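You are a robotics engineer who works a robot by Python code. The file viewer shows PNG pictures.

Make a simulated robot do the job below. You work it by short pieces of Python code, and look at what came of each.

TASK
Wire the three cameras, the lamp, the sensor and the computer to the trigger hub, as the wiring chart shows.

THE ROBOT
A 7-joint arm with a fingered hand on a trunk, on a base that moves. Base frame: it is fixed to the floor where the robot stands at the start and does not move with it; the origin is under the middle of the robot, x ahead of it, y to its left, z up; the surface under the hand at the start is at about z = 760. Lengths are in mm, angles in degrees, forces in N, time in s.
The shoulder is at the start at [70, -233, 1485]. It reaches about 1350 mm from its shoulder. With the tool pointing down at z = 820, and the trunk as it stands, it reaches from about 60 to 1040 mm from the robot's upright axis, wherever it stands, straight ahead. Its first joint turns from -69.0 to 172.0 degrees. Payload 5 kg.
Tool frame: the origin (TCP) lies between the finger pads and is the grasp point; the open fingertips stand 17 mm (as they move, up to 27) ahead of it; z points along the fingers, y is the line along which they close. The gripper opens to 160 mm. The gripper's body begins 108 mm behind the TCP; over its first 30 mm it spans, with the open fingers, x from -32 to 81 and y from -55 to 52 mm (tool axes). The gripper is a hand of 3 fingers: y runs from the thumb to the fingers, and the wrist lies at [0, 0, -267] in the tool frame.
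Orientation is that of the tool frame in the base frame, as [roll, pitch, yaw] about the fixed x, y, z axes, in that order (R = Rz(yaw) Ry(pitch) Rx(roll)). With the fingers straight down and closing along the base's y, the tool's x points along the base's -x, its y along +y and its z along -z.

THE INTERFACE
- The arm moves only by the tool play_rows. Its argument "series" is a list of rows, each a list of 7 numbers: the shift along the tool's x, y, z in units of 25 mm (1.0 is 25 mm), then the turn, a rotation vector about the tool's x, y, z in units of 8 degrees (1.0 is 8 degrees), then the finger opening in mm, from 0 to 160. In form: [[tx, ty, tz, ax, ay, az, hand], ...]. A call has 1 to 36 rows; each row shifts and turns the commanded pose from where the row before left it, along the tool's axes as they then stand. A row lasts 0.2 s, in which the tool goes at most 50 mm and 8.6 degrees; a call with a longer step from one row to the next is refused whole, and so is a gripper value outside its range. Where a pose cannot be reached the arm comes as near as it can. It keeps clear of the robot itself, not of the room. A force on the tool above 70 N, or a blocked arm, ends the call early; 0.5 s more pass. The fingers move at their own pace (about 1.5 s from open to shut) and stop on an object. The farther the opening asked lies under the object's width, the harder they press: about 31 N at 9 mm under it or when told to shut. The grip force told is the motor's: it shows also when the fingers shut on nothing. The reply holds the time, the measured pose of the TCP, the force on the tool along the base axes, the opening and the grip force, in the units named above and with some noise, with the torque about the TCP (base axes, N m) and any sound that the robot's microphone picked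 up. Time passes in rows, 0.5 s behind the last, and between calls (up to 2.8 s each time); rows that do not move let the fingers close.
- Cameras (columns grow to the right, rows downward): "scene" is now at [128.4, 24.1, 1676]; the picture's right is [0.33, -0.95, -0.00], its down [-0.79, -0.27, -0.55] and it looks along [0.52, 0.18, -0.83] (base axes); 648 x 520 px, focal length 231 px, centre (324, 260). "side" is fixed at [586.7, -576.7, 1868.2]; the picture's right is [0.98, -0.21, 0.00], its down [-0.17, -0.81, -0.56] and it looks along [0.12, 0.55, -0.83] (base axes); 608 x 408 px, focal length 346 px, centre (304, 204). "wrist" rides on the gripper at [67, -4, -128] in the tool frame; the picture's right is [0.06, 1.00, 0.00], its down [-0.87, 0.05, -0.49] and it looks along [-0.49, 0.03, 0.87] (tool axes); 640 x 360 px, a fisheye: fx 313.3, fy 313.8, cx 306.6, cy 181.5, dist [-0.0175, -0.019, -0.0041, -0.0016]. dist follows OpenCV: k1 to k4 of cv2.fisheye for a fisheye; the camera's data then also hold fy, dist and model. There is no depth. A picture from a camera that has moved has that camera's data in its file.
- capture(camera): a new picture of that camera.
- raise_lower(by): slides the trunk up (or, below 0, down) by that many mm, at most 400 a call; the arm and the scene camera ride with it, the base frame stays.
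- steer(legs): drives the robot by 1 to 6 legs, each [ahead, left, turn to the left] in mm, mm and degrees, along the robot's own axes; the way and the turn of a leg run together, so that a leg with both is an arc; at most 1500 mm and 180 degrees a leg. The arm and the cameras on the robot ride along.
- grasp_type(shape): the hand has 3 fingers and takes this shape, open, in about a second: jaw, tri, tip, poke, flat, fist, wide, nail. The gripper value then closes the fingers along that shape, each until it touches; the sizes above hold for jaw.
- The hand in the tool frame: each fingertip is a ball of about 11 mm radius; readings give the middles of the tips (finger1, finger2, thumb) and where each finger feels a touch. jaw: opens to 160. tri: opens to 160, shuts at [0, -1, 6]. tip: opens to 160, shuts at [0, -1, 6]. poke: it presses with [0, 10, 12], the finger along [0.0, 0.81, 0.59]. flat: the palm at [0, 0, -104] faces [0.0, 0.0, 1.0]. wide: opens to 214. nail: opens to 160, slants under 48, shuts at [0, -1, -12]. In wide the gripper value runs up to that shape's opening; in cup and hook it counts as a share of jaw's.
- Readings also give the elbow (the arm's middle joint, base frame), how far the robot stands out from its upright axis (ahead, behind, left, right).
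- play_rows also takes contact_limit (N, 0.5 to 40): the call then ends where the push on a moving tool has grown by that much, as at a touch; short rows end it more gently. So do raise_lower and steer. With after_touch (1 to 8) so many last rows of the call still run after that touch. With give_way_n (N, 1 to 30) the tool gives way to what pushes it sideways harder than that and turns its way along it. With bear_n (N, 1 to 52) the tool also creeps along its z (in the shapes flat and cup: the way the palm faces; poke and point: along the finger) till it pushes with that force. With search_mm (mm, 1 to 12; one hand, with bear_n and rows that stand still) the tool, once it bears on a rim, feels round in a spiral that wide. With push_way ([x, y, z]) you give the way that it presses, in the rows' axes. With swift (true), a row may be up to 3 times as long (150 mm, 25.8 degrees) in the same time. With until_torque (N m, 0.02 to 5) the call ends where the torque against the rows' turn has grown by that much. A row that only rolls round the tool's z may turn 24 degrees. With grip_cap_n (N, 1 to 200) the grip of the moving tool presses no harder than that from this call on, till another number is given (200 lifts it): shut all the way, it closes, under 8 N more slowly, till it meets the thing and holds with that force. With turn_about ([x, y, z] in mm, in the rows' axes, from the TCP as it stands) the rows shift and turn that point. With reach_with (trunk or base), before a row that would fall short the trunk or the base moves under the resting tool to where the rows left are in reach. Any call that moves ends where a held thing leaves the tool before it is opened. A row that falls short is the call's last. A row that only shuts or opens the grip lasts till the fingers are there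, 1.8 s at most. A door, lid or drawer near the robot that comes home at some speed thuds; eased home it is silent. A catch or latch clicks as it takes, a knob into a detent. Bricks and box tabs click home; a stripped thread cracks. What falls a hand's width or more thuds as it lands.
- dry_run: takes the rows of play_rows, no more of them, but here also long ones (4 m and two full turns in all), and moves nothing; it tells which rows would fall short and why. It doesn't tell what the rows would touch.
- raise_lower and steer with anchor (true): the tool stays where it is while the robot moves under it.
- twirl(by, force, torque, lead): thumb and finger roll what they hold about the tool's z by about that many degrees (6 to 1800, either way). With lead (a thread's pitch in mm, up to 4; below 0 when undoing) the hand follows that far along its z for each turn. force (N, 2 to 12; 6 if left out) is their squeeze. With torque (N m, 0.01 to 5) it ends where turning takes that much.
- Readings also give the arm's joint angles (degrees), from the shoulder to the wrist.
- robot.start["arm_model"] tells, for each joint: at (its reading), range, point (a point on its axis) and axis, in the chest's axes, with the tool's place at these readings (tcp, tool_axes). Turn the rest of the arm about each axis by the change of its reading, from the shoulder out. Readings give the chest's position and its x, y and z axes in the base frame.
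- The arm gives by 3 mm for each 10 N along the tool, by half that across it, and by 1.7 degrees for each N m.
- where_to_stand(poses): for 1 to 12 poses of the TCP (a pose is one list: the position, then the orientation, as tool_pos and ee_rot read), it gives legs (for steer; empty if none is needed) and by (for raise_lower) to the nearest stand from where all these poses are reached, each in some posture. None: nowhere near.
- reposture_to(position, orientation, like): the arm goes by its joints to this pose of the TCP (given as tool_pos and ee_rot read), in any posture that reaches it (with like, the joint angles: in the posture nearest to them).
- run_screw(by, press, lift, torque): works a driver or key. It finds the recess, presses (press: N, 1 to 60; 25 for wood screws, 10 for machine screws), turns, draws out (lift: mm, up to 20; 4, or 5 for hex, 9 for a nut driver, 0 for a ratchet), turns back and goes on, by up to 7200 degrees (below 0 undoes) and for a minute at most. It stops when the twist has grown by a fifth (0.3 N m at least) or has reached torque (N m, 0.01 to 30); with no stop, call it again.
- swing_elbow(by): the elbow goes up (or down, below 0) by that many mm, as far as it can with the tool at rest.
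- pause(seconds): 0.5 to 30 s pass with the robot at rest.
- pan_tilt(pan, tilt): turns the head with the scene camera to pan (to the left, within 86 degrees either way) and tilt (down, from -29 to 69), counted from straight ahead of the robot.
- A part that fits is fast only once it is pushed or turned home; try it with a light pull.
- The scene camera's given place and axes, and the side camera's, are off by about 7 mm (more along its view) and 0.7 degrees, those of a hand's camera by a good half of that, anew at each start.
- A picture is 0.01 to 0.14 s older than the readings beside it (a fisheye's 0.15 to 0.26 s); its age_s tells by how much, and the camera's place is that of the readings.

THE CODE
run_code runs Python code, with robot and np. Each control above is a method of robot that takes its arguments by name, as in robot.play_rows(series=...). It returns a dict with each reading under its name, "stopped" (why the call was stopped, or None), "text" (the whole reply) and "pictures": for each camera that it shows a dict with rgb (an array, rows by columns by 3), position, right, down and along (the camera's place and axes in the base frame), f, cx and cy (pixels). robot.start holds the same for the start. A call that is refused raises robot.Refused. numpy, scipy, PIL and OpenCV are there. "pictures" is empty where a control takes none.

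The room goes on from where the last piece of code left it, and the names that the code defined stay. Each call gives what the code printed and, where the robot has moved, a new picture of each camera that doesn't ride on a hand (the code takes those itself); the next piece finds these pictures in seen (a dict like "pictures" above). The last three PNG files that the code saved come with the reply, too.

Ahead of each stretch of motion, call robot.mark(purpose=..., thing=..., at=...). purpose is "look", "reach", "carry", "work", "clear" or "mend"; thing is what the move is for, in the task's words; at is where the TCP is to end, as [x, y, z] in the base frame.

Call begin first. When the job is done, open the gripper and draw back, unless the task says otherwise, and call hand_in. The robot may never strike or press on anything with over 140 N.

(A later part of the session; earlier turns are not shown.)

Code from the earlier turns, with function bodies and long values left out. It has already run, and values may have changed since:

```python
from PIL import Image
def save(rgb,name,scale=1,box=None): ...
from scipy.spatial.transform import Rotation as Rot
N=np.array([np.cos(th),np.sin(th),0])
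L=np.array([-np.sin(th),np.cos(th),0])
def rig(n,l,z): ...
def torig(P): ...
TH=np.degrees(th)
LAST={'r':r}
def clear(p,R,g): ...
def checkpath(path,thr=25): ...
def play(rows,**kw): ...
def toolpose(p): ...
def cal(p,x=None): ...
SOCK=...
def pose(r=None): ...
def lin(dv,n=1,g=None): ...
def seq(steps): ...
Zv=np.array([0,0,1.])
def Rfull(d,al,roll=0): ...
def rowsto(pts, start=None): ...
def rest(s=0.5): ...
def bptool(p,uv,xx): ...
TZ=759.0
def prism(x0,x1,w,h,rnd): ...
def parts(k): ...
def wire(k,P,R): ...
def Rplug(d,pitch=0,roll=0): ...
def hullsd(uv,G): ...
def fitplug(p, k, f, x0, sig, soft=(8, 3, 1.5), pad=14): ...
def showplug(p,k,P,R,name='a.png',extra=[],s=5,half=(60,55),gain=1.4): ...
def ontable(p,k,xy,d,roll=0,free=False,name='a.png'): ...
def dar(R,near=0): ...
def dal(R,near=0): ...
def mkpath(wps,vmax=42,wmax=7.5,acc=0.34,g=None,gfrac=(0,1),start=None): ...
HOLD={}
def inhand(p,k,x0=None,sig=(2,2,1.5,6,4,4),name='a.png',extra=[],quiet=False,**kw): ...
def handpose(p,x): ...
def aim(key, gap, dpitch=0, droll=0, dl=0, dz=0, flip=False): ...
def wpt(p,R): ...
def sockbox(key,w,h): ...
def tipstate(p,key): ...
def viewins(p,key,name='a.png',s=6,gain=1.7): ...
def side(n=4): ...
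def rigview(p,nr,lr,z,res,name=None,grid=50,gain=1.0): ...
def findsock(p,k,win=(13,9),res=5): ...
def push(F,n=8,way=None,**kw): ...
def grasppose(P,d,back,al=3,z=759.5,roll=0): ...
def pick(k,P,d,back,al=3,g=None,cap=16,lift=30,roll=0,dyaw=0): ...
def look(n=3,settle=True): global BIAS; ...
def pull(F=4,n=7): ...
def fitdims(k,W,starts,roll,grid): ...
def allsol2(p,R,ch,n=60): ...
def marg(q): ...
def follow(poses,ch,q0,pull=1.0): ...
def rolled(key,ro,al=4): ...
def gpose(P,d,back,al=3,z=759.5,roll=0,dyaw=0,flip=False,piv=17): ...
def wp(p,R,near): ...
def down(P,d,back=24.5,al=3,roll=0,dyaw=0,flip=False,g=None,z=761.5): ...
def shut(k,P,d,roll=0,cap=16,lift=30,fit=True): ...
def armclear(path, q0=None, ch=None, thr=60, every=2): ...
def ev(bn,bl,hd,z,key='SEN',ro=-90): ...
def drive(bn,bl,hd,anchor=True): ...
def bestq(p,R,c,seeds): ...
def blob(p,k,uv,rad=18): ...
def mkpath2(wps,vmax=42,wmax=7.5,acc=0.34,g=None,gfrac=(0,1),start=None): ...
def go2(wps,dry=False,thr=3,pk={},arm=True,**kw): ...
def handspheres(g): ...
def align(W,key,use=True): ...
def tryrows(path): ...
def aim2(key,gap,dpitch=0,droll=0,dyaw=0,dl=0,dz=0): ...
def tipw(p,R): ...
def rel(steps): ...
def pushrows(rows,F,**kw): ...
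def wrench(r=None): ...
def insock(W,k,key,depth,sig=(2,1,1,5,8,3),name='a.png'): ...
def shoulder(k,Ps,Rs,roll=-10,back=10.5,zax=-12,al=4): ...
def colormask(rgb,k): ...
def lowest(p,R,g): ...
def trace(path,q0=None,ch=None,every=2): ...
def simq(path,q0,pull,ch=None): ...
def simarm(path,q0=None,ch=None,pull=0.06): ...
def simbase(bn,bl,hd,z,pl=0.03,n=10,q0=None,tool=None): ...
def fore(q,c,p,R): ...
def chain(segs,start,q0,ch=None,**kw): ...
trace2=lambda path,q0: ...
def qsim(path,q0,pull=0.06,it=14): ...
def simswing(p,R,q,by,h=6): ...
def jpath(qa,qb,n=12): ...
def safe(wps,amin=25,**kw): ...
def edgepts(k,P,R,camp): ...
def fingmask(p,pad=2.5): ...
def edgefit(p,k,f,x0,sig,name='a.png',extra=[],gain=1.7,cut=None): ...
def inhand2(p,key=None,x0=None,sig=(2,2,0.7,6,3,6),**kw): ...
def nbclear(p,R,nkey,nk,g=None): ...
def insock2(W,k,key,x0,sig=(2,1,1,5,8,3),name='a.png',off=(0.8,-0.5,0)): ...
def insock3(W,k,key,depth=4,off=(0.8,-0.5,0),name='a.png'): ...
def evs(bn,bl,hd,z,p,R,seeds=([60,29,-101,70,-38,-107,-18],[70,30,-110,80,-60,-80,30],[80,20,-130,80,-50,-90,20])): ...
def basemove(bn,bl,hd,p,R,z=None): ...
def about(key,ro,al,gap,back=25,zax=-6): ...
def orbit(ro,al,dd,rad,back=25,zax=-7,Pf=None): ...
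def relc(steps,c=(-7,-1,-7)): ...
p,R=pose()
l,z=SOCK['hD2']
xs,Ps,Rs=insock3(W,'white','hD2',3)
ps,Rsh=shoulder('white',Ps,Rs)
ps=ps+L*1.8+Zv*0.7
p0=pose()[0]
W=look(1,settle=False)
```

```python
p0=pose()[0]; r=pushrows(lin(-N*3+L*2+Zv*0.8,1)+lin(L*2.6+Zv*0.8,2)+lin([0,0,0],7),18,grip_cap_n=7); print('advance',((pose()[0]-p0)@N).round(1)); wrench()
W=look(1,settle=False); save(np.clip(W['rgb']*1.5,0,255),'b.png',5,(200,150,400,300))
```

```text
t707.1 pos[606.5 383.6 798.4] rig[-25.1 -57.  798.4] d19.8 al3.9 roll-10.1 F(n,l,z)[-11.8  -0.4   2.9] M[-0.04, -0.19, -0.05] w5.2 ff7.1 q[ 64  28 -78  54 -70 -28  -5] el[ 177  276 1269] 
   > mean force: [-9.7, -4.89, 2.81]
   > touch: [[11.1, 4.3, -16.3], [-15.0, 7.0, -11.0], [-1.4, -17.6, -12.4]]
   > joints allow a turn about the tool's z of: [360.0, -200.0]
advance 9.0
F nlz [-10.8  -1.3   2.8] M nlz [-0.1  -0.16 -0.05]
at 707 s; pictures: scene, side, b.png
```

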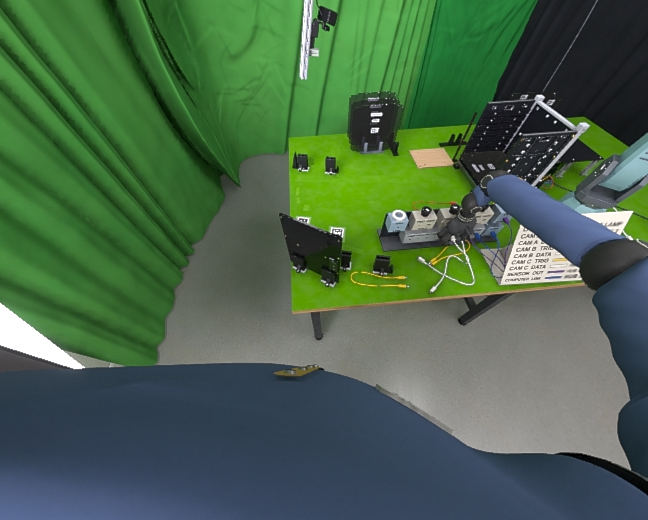

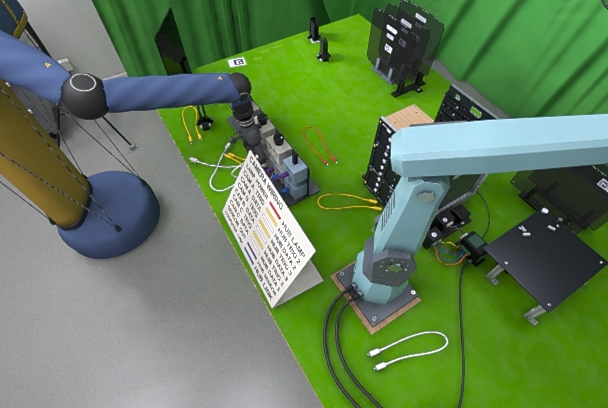

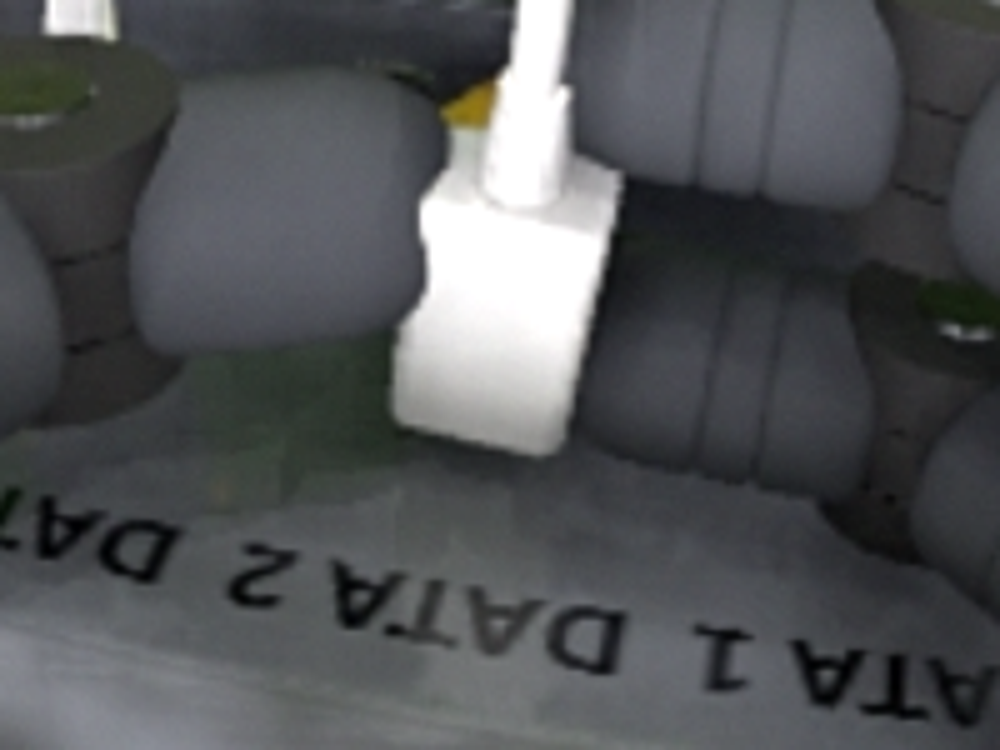

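```python
p,R=pose(); r=play(seq([(-N*5,1,None),(-N*3,1,17),(-N*13,2,20)]),grip_cap_n=5)
W=look(3); wrench(); xs,Ps,Rs=insock3(W,'white','hD2',7.5); save(np.clip(W['rgb']*1.5,0,255),'b.png',5,(200,150,400,300)); print(torig(pose()[0]).round(1))
```

```text
t708.6 pos[591.  376.  797.6] rig[-42.3 -58.8 797.6] d19.8 al3.9 roll-10.0 F(n,l,z)[-0.1 -0.3 -0.4] M[0.0, -0.03, -0.03] w19.6 ff0.1 q[ 63  30 -78  58 -71 -28  -3] el[ 164  260 1268] 
   > joints allow a turn about the tool's z of: [360.0, -200.0]
F nlz [ 0.2 -0.3  0.3] M nlz [-0.01 -0.03  0.  ]
in socket depth,dl,dz,yaw,pitch,roll [ 4.6  1.2 -0.8 -5.5 -0.4  0.6] 0.41 120
front in tool [-40.1  -3.2  -9. ] rear [-14.   -0.9 -11. ]
[-43.5 -57.1 796.8]
at 709 s; pictures: scene, side, a.png, b.png
```

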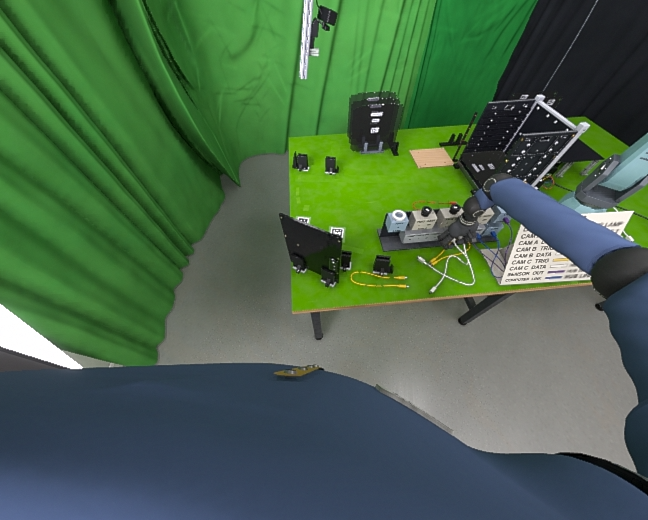

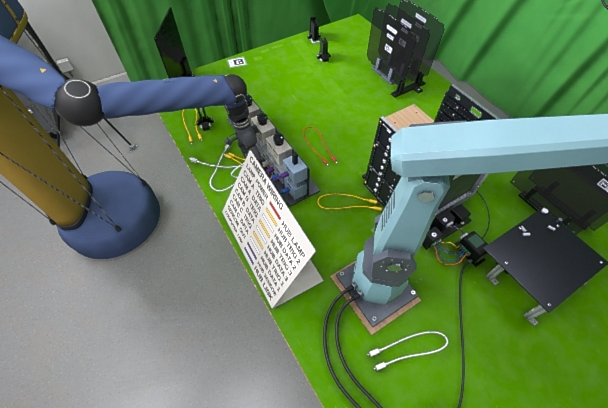

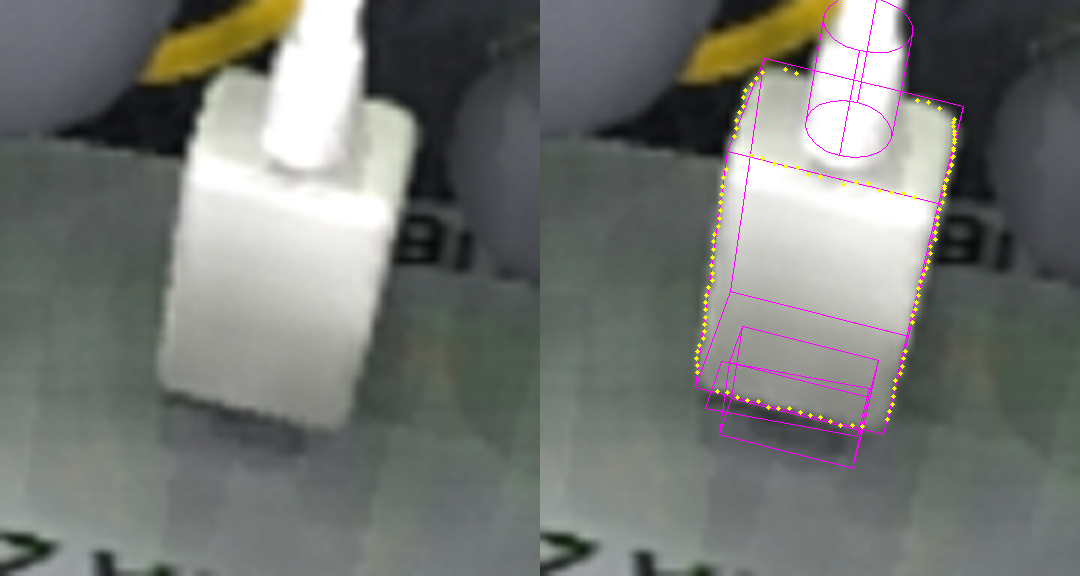

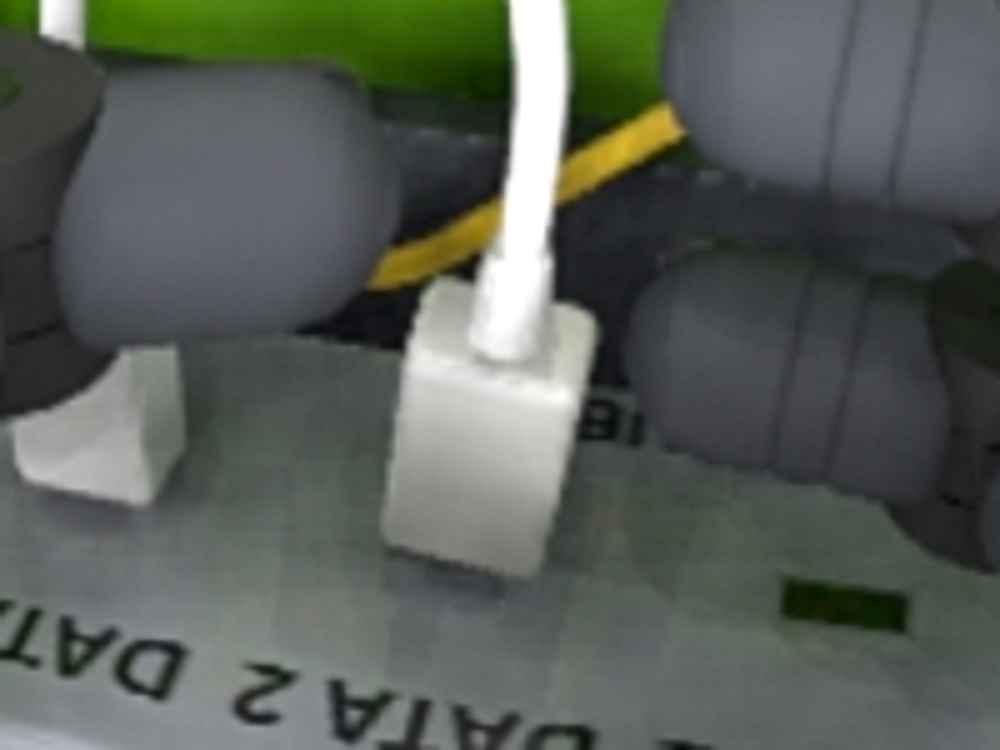

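```python
ps,Rsh=shoulder('white',Ps,Rs,roll=-12.5,back=11,zax=-11.8); ps=ps-L*1.6; print(torig(ps).round(1),torig(pose()[0]).round(1))
r=play(rowsto([(ps,Rsh,18,2)])+lin([0,0,0],1,0),grip_cap_n=4); print(r['fingertips'])
p0=pose()[0]; r=pushrows(lin([0,0,0],9),19,grip_cap_n=8); print('advance',((pose()[0]-p0)@N).round(1)); wrench()
W=look(1,settle=False); save(np.clip(W['rgb']*1.5,0,255),'b.png',5,(200,150,400,300))
```

```text
[-40.5 -59.3 796.3] [-43.5 -57.1 796.8]
t710.6 pos[593.6 376.1 795.5] rig[-39.8 -59.7 795.5] d19.9 al4.1 roll-12.7 F(n,l,z)[0.4 0.3 0.2] M[0.01, -0.03, 0.01] w9.1 ff1.4 q[ 63  30 -79  58 -70 -31  -2] el[ 168  262 1269] 
   > joints allow a turn about the tool's z of: [360.0, -200.0]
[[14.3, 11.5, -11.1], [-14.8, 17.5, -10.6], [-0.3, -18.9, -12.5]]
t712.7 pos[606.7 381.2 795.5] rig[-25.7 -59.3 795.5] d20.2 al4.2 roll-12.8 F(n,l,z)[-11.5  -0.1  -0.3] M[0.02, -0.19, 0.03] w5.0 ff8.5 q[ 64  28 -79  55 -69 -30  -4] el[ 178  276 1269] 
   > mean force: [-8.85, -3.24, 0.49]
   > touch: [[13.1, 0.8, -17.9], [-14.6, 8.1, -11.1], [-0.9, -15.5, -13.0]]
   > joints allow a turn about the tool's z of: [360.0, -200.0]
advance 14.1
F nlz [-9.4 -0.   0.5] M nlz [-0.05 -0.19  0.03]
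at 713 s; pictures: scene, side, b.png
```

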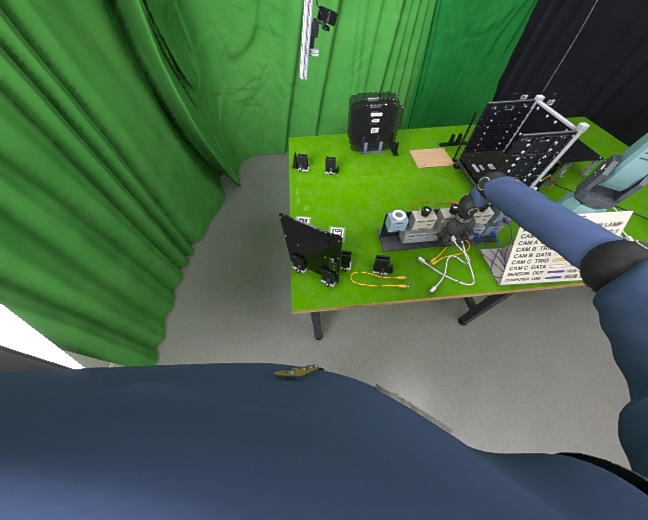

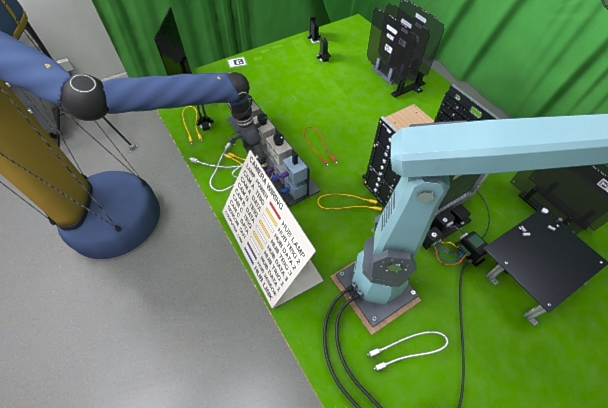

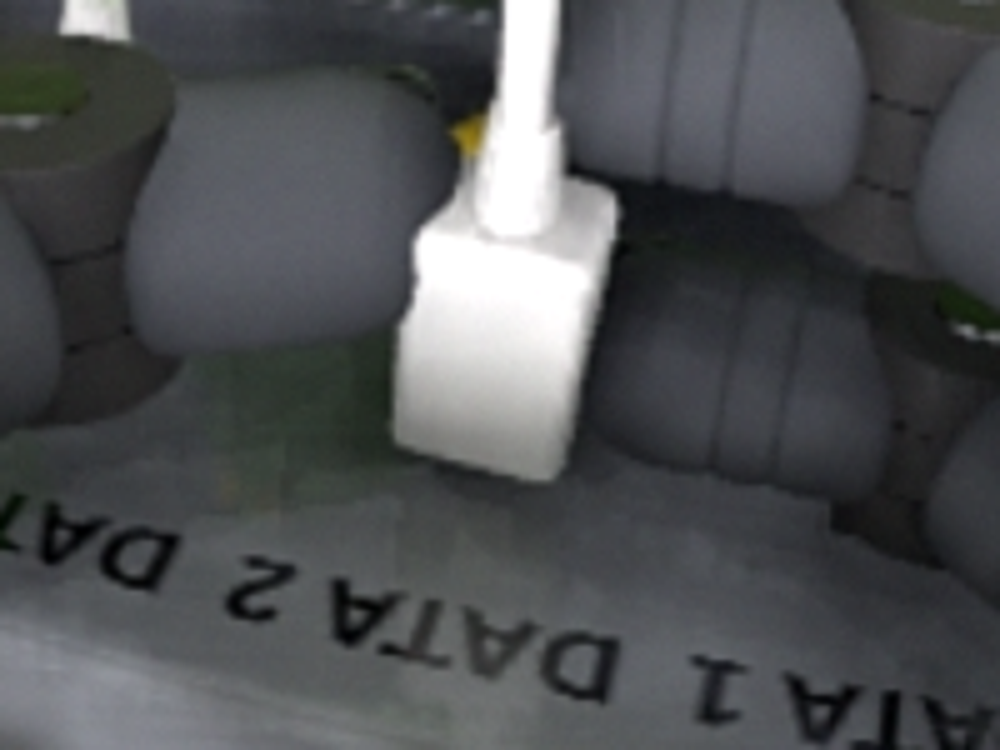

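```python
p,R=pose(); r=play(seq([(-N*4.5,1,None),(-N*2,1,13),(-N*12.5,2,13),(0*Zv,1,0),(0*Zv,2,0)]),grip_cap_n=8); print(r['fingertips'])
W=look(2,settle=False); wrench(); xs,Ps,Rs=insock3(W,'white','hD2',6); save(np.clip(W['rgb']*1.5,0,255),'b.png',5,(200,150,400,300)); print(torig(pose()[0]).round(1))
```

```text
t715.1 pos[594.5 374.7 797. ] rig[-39.4 -61.2 797. ] d20.3 al3.9 roll-12.6 F(n,l,z)[-0.6  0.1 -0.3] M[0.02, -0.01, 0.05] w3.4 ff4.5 q[ 63  30 -79  58 -70 -31  -3] el[ 167  262 1266] 
   > mean force: [-0.26, 0.02, -0.17]
   > touch: [-, [-15.5, 5.8, -10.0], [-3.7, -5.9, -13.9]]
   > joints allow a turn about the tool's z of: [360.0, -200.0]
[[15.3, 5.9, -12.0], [-14.1, 14.6, -12.0], [0.0, -15.8, -12.8]]
F nlz [-0.2  0.1 -0.2] M nlz [ 0.02 -0.02  0.05]
in socket depth,dl,dz,yaw,pitch,roll [ 7.7 -0.8 -0.3  1.3 -2.7 -0.3] 0.28 79
front in tool [-39.3  -3.   -8.4] rear [-13.   -3.2  -9. ]
[-39.7 -60.5 797.7]
at 715 s; pictures: scene, side, a.png, b.png
```

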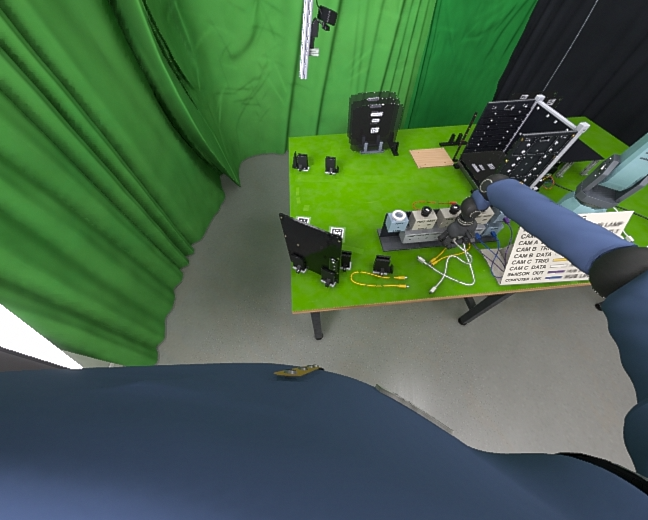

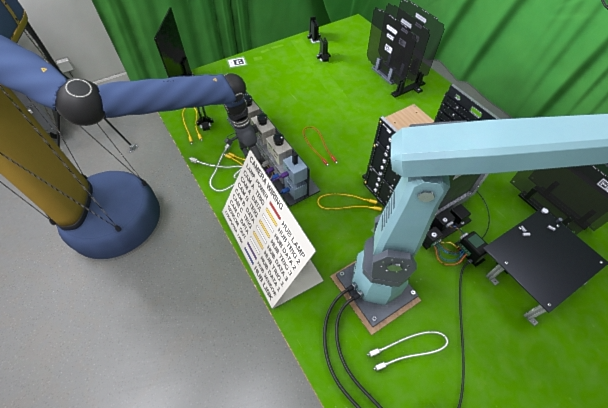

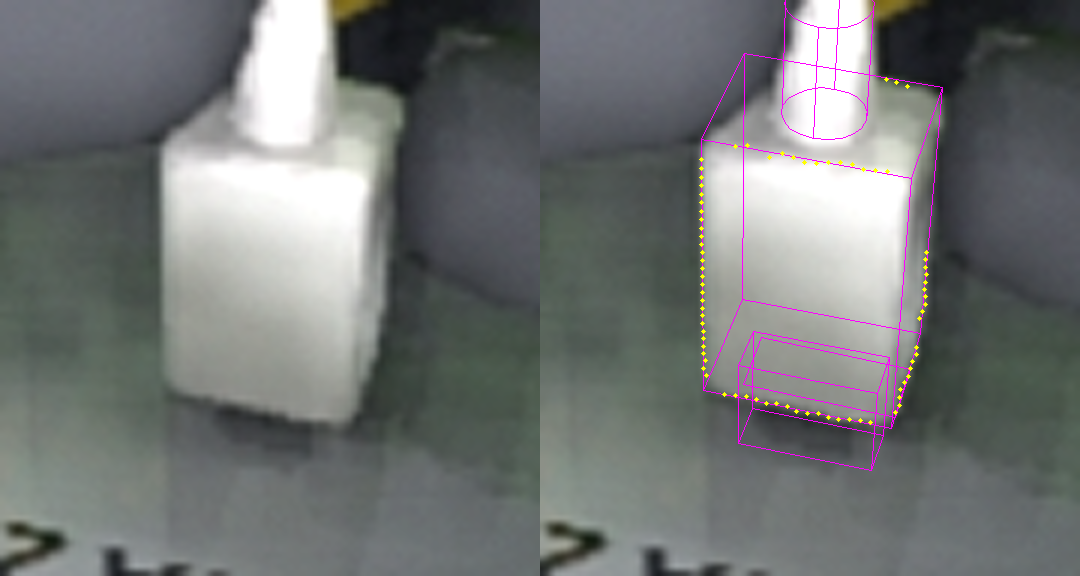

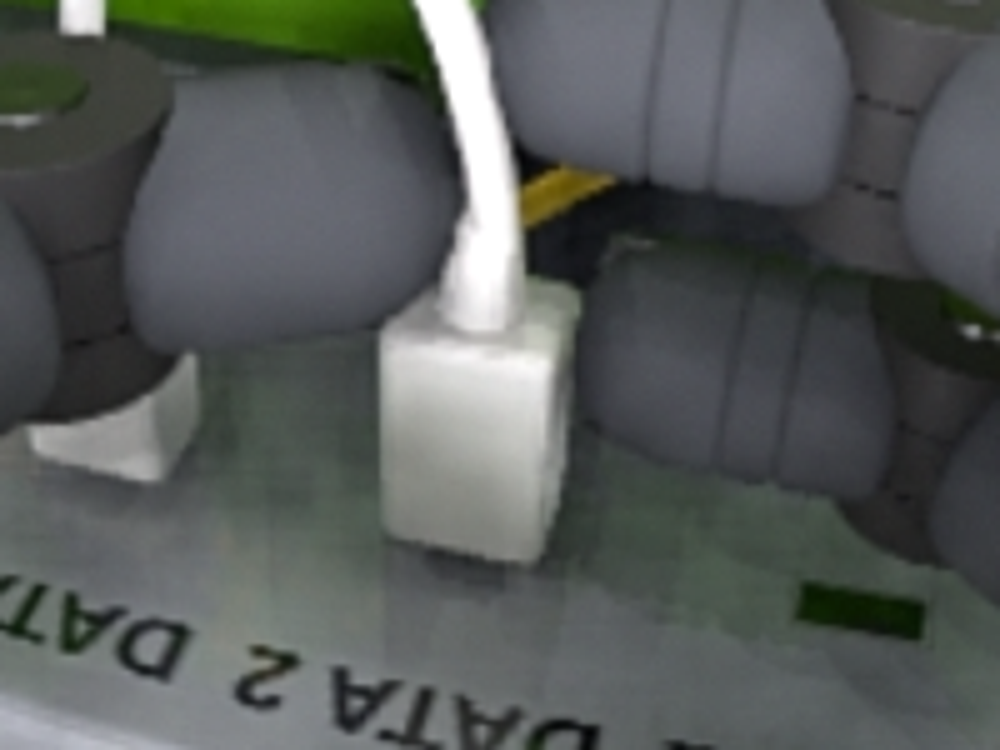

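```python
p0=pose()[0]; r=pushrows(lin([0,0,0],9),19,grip_cap_n=8); print('advance',((pose()[0]-p0)@N).round(1)); wrench()
W=look(1,settle=False); save(np.clip(W['rgb']*1.5,0,255),'b.png',5,(200,150,400,300)); xs,Ps,Rs=insock3(W,'white','hD2',9)
```

```text
t717.3 pos[598.9 375.8 797.1] rig[-34.9 -61.7 797.1] d20.0 al4.3 roll-12.7 F(n,l,z)[-17.2   0.8   0.4] M[0.11, -0.27, -0.05] w1.5 ff8.1 q[ 63  29 -79  57 -70 -31  -4] el[ 170  269 1267] 
   > mean force: [-12.69, -4.4, 0.3]
   > touch: [-, [-14.6, 7.4, -9.8], [-7.0, -9.3, -12.6]]
   > joints allow a turn about the tool's z of: [360.0, -200.0]
   > heard: snap
advance 4.8
F nlz [-13.4   0.2   0.3] M nlz [ 0.01 -0.29 -0.05]
in socket depth,dl,dz,yaw,pitch,roll [11.1 -0.2  0.1  0.5 -4.2 -1.8] 0.25 68
front in tool [-36.5  -1.7 -10.2] rear [-10.2  -1.5 -10.3]
at 717 s; pictures: scene, side, b.png, a.png
```

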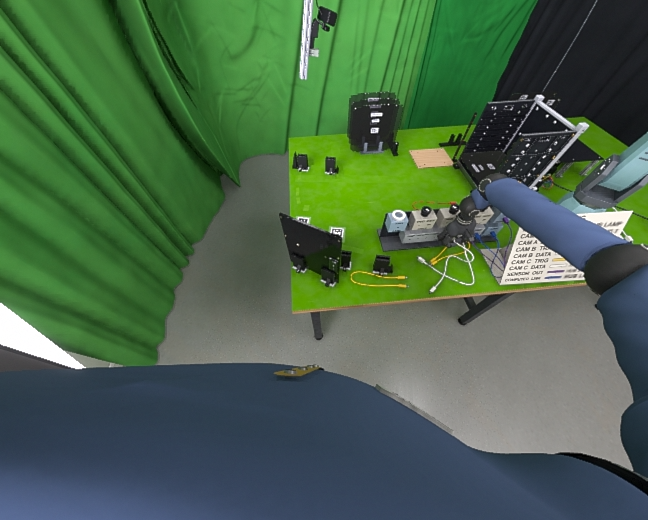

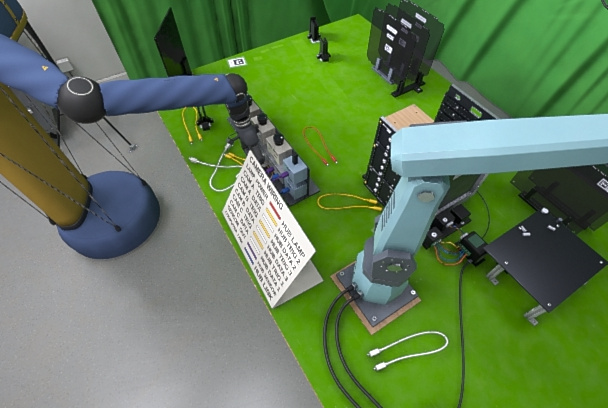

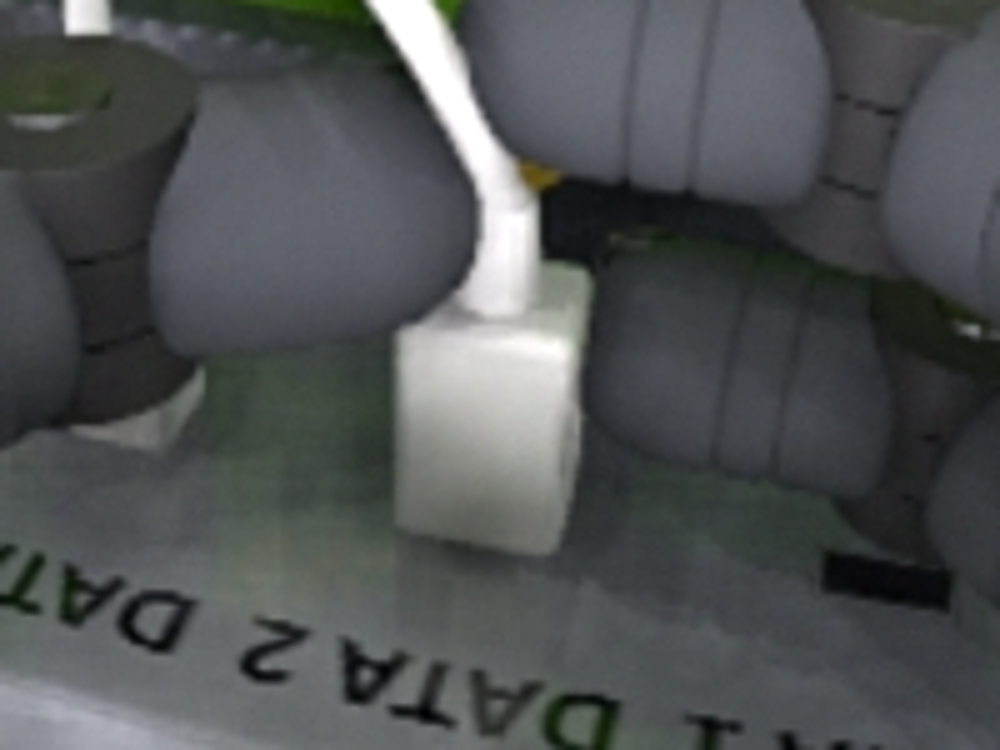

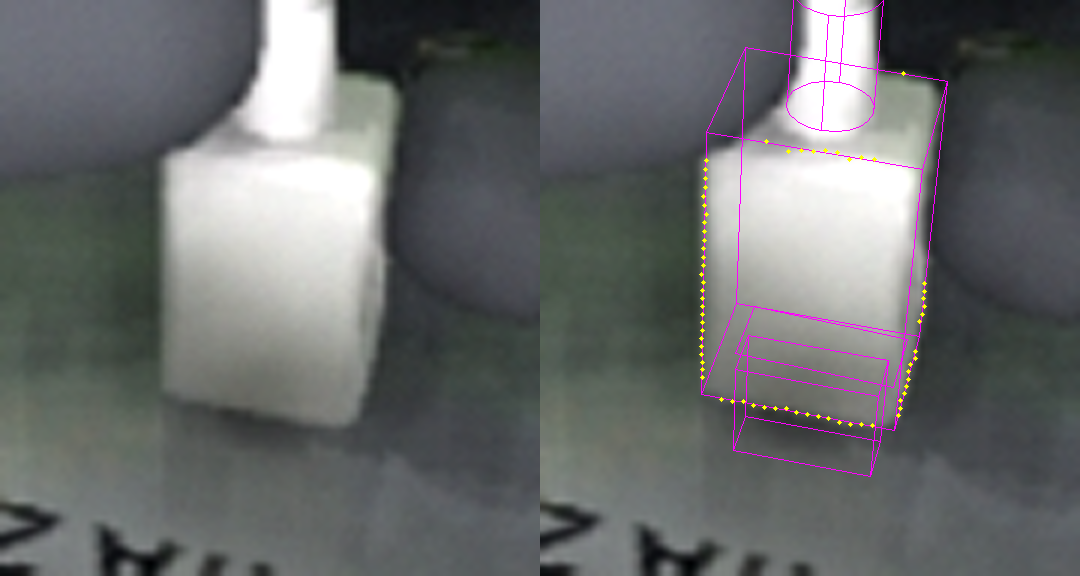

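```python
p,R=pose()
robot.mark(purpose='work',thing='white cable plug in hub socket D2 (light pull check)',at=[float(v) for v in p])
r=pull(3.2,7); wrench()
W=look(2,settle=False); save(W,'a.png') if False else None
Image.fromarray(np.clip(W['rgb']*1.4,0,255).astype(np.uint8)).resize((1280,720),Image.BICUBIC).save('a.png')
print(r['fingertips'],r['touch'])
```

```text
t719.0 pos[597.7 378.7 798.3] rig[-35.1 -58.6 798.3] d20.4 al4.0 roll-12.6 F(n,l,z)[ 5.2  1.  -0.7] M[-0.03, 0.08, 0.07] w0.7 ff7.9 q[ 63  30 -79  58 -70 -31  -3] el[ 167  264 1270] 
   > mean force: [2.02, 0.56, 0.18]
   > touch: [-, [-14.9, 6.1, -10.6], [-2.1, -5.1, -14.1]]
   > joints allow a turn about the tool's z of: [360.0, -200.0]
F nlz [ 2.1 -0.2  0.2] M nlz [-0.    0.09  0.07]
[[14.4, 3.9, -11.7], [-15.4, 13.7, -11.9], [0.4, -14.2, -12.6]] [None, [-14.9, 6.1, -10.6], [-2.1, -5.1, -14.1]]
at 719 s; pictures: scene, side, a.png
```

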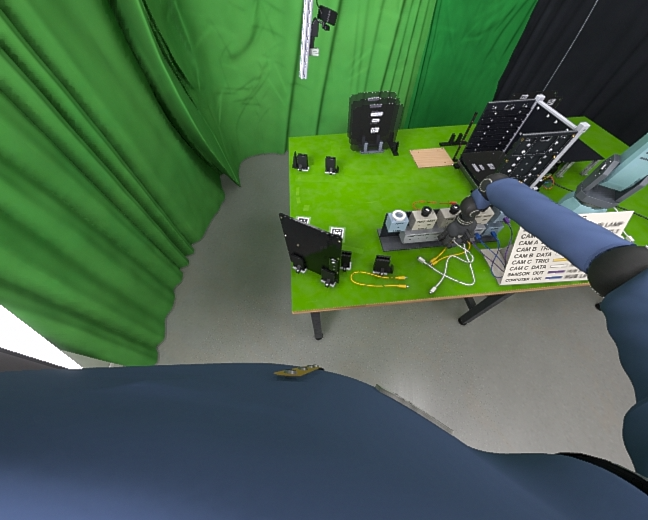

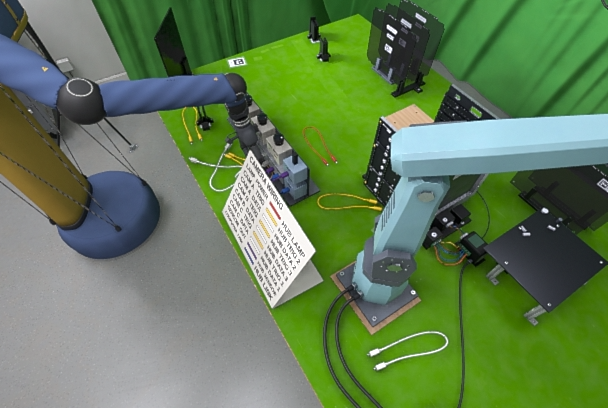

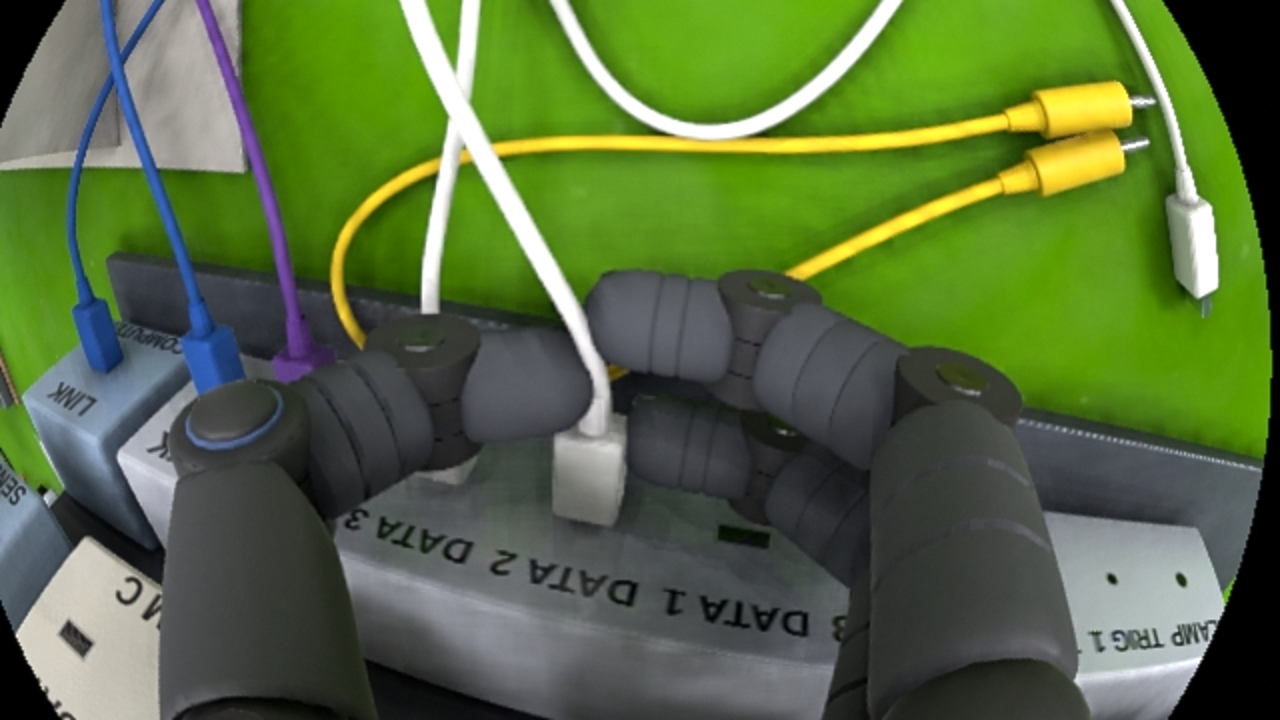

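```python
p,R=pose()
wps=[(rig(-52,-58,812),20,6,-11),(rig(-100,-45,880),22,8,-5),(rig(-170,-10,980),35,6,0)]
path=mkpath2(wps,g=30,gfrac=(0,0.3)); print(checkpath(path,30),simarm(path),len(path))
robot.mark(purpose='clear',thing='white cable plug in hub socket D2',at=[float(v) for v in wps[-1][0]])
r=play(seq([(0*Zv,1,20),(-N*6+Zv*3,2,22)]))
if abs(np.array(r['wrist_force'])).max()<4:
    r=safe(wps,amin=20,g=34,gfrac=(0,0.5),thr=-3)
    W=look(3)
    Image.fromarray(np.clip(W['rgb']*1.3,0,255).astype(np.uint8)).resize((1280,720),Image.BICUBIC).save('a.png')
    rigview(cal(W),(-330,20),(-250,300),TZ+4,2,'b.png',gain=1.3)
```

```text
{'rig': (22, 0)} ('lens', 80, 0.0, array([ 73.,  49., -82.,  92., -80., -12.,   2.]), array([-613., -138., 1376.])) 8
t721.4 pos[586.9 373.5 800.3] rig[-46.9 -59.7 800.3] d20.1 al4.1 roll-12.7 F(n,l,z)[-1.  -1.   0.1] M[-0.02, 0.0, 0.0] w21.2 ff0.0 q[ 63  31 -78  60 -71 -31  -2] el[ 158  257 1269] 
   > joints allow a turn about the tool's z of: [360.0, -200.0]
arm ('lens', 86, 0.0, array([ 73.,  49., -82.,  92., -80., -12.,   1.]), array([-613., -137., 1376.]))
t723.5 pos[455.  377.7 980.4] rig[-169.4  -10.6  980.4] d34.8 al6.0 roll-0.1 F(n,l,z)[ 0.  -0.5  0.2] M[0.0, 0.02, 0.01] w32.7 ff0.0 q[ 80  50 -92  94 -74  -8   4] el[  87  108 1414] 
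   > joints allow a turn about the tool's z of: [170.0, -180.0]
at 724 s; pictures: scene, side, a.png, b.png
```

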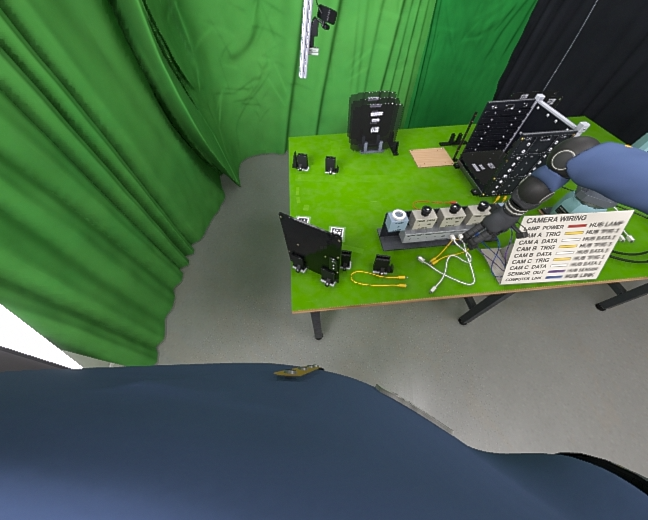

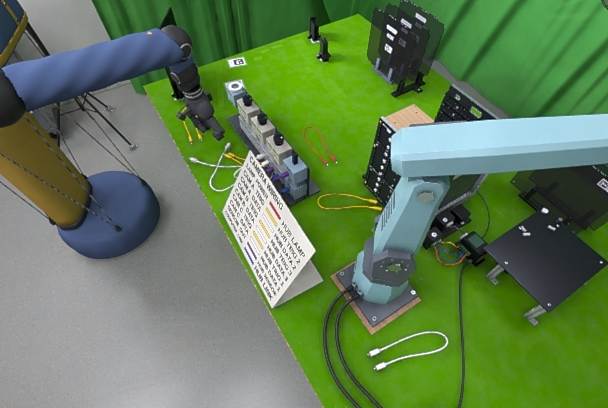

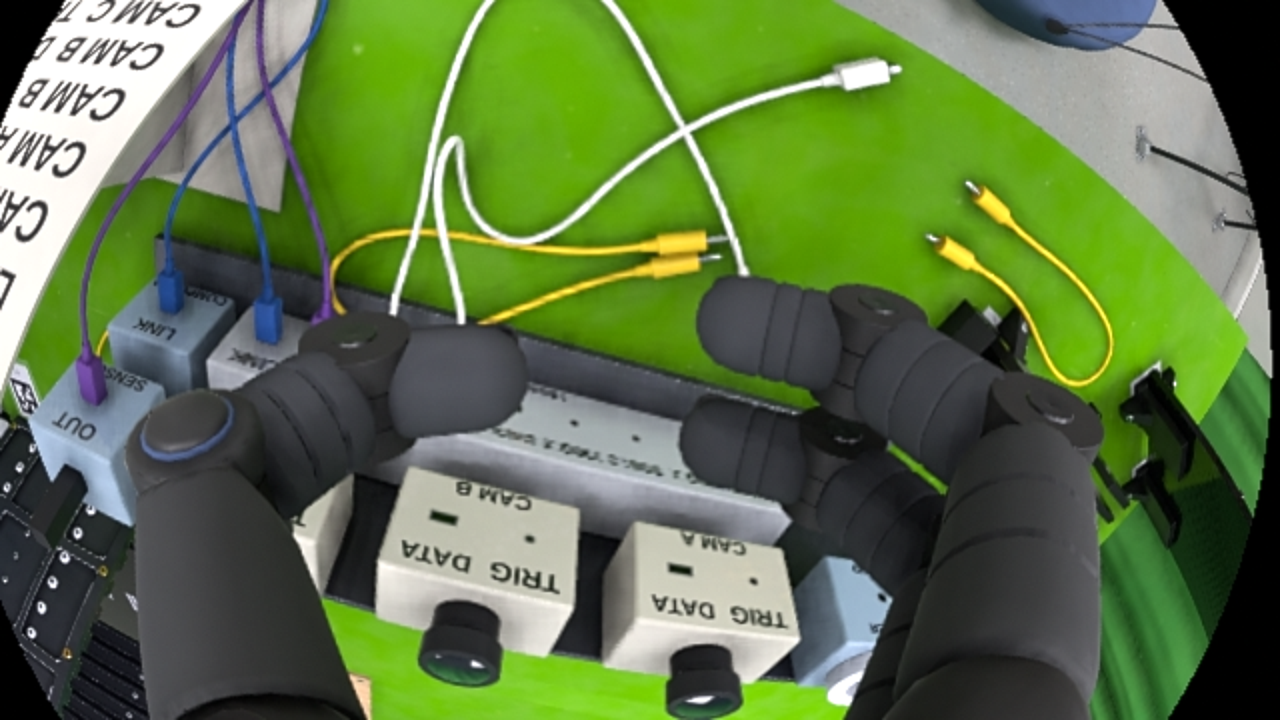

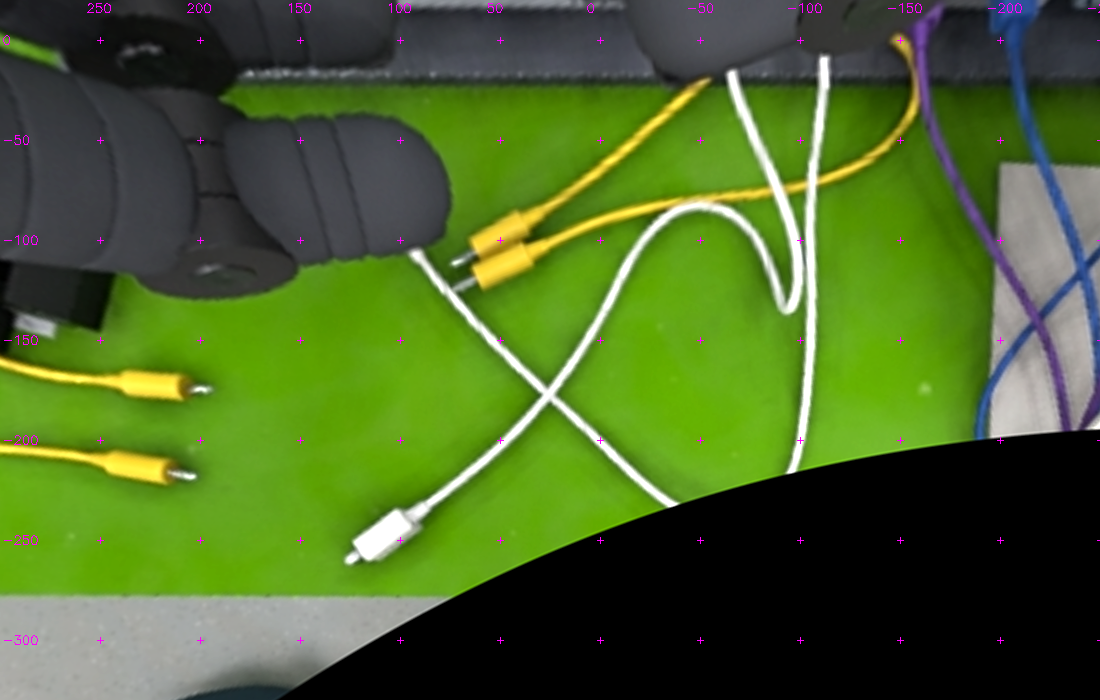

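```python
W=look(6,settle=False)
xy=rig(-247,108,0)[:2]
ims=[]
for ro in(0,45,90):
    P,d=ontable(W,'white',xy,150,roll=ro,name=None)
    ims.append(showplug(W,'white',P,Rplug(d,0,ro),None,s=10,half=(28,16),gain=0.95))
Image.fromarray(np.vstack(ims)).save('a.png')
```

```text
white mid [341.6 460.5 146.1] front [330.7 467.8 764.9] rms 0.228
white mid [343.1 458.7 146.6] front [332.1 465.9 768.8] rms 0.244
white mid [342.5 459.3 146.6] front [331.6 466.6 767. ] rms 0.077
at 724 s; pictures: a.png
```

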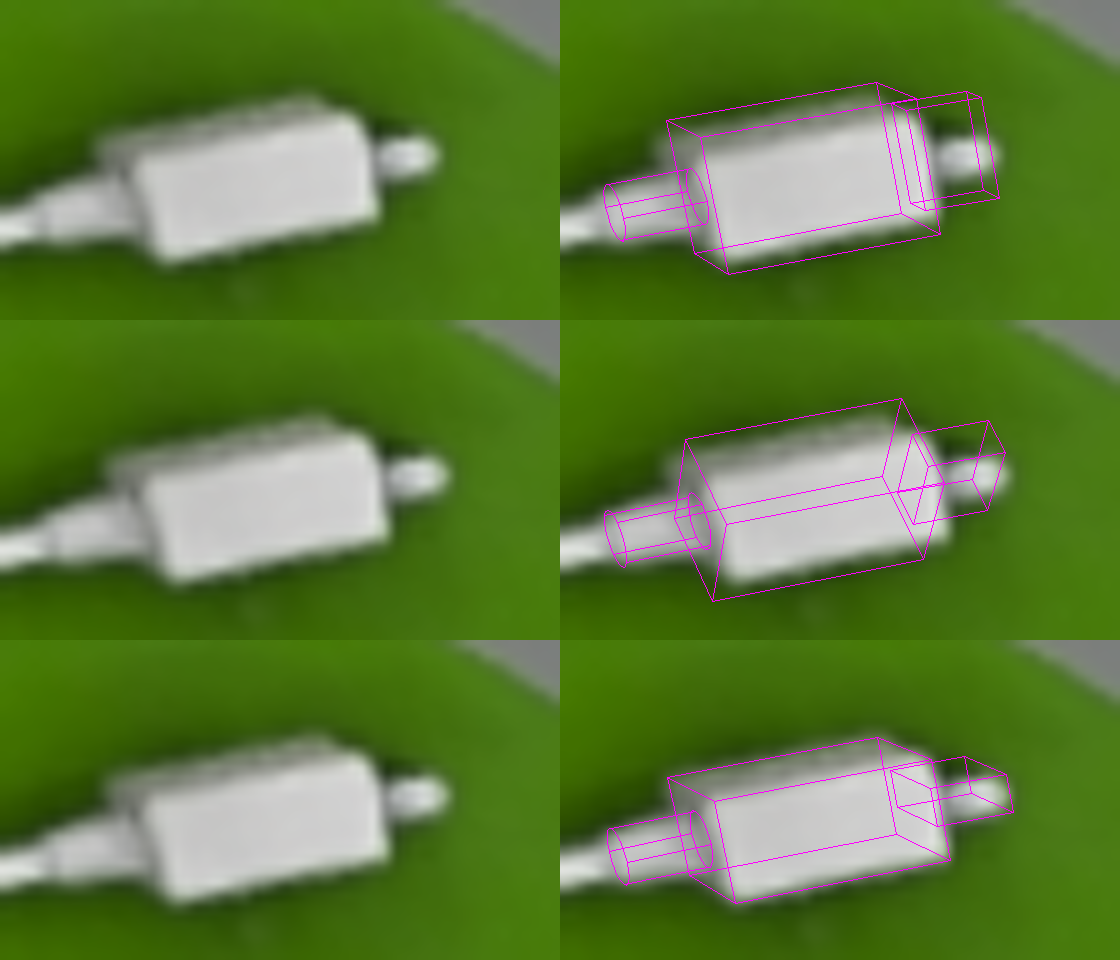

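```python
H0=dict(HOLD)
for key in('CD','BD','AD'):
  for pit in(-4,0,4,10):
    for ro in(88,80,72):
        HOLD['x']=np.array([-25,-1.3,-5,0,pit,ro]); HOLD['k']='white'
        p,R=aim2(key,-9.6); c=clear(p,R,10); 
        print(key,pit,ro,np.round(dar(R,20)),torig(p-R[:,2]*267).round(),{k:round(v) for k,v in c.items() if v<40})
HOLD.update(H0)
```

```text
CD -4 88 [ 20.  -4. -88.] [ -7.  96. 913.] {'rig': -36, 'lens': -10}
CD -4 80 [ 20.  -4. -80.] [ -7.  93. 949.] {'rig': -28, 'lens': -26}
CD -4 72 [ 20.  -4. -72.] [ -7.  84. 985.] {'rig': -19, 'lens': -20}
CD 0 88 [ 20.  -0. -88.] [-25.  95. 913.] {'rig': -15, 'lens': 2}
CD 0 80 [ 20.   0. -80.] [-25.  92. 949.] {'rig': -12, 'lens': -5}
CD 0 72 [ 20.  -0. -72.] [-25.  83. 985.] {'rig': -9, 'lens': -2}
CD 4 88 [ 20.   4. -88.] [-43.  93. 913.] {'rig': -2, 'lens': 11}
CD 4 80 [ 20.   4. -80.] [-43.  89. 949.] {'rig': -2, 'lens': 10}
CD 4 72 [ 20.   4. -72.] [-43.  81. 984.] {'rig': -2, 'lens': 10}
CD 10 88 [ 20.  10. -88.] [-70.  87. 912.] {'rig': 0, 'lens': 24}
CD 10 80 [ 20.  10. -80.] [-70.  83. 948.] {'rig': 0, 'lens': 23}
CD 10 72 [ 20.  10. -72.] [-70.  75. 982.] {'rig': 0, 'lens': 23}
BD -4 88 [ 20.  -4. -88.] [ -7. 221. 913.] {'rig': -36, 'lens': -10}
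BD -4 80 [ 20.  -4. -80.] [ -7. 218. 949.] {'rig': -28, 'lens': -26}
BD -4 72 [ 20.  -4. -72.] [ -7. 209. 985.] {'rig': -19, 'lens': -20}
BD 0 88 [ 20.  -0. -88.] [-25. 220. 913.] {'rig': -15, 'lens': 2, 'clamp1': 30}
BD 0 80 [ 20.   0. -80.] [-25. 217. 949.] {'rig': -12, 'lens': -5}
BD 0 72 [ 20.  -0. -72.] [-25. 208. 985.] {'rig': -9, 'lens': -2}
BD 4 88 [ 20.   4. -88.] [-43. 218. 913.] {'rig': -2, 'lens': 11, 'clamp1': 11}
BD 4 80 [ 20.   4. -80.] [-43. 214. 949.] {'rig': -2, 'lens': 10, 'clamp1': 38}
BD 4 72 [ 20.   4. -72.] [-43. 206. 984.] {'rig': -2, 'lens': 10}
BD 10 88 [ 20.  10. -88.] [-70. 212. 912.] {'rig': 0, 'lens': 24, 'clamp1': -13}
BD 10 80 [ 20.  10. -80.] [-70. 208. 948.] {'rig': 0, 'lens': 23, 'clamp1': 23}
BD 10 72 [ 20.  10. -72.] [-70. 200. 982.] {'rig': 0, 'lens': 23}
AD -4 88 [ 20.  -4. -88.] [ -7. 347. 913.] {'rig': -22, 'lens': -8, 'clamp1': 21, 'clamp2': 28}
AD -4 80 [ 20.  -4. -80.] [ -7. 343. 949.] {'rig': -22, 'lens': -11, 'clamp1': 30}
AD -4 72 [ 20.  -4. -72.] [ -7. 334. 985.] {'rig': -19, 'lens': -12}
AD 0 88 [ 20.  -0. -88.] [-25. 345. 913.] {'rig': -10, 'lens': 2, 'clamp1': 25, 'clamp2': 17}
AD 0 80 [ 20.   0. -80.] [-25. 342. 949.] {'rig': -10, 'lens': 1, 'clamp1': 33}
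AD 0 72 [ 20.  -0. -72.] [-25. 333. 985.] {'rig': -9, 'lens': 0}
AD 4 88 [ 20.   4. -88.] [-43. 343. 913.] {'rig': -2, 'lens': 11, 'clamp1': 17, 'clamp2': 14}
AD 4 80 [ 20.   4. -80.] [-43. 339. 949.] {'rig': -2, 'lens': 10, 'clamp1': 27}
AD 4 72 [ 20.   4. -72.] [-43. 331. 984.] {'rig': -2, 'lens': 10, 'clamp1': 35}
AD 10 88 [ 20.  10. -88.] [-70. 337. 912.] {'rig': 0, 'lens': 24, 'clamp1': -6, 'clamp2': 19}
AD 10 80 [ 20.  10. -80.] [-70. 334. 948.] {'rig': 0, 'lens': 23, 'clamp1': 15}
AD 10 72 [ 20.  10. -72.] [-70. 325. 982.] {'rig': 0, 'lens': 23, 'clamp1': 24}
at 724 s; pictures: none, as the robot has not moved
```

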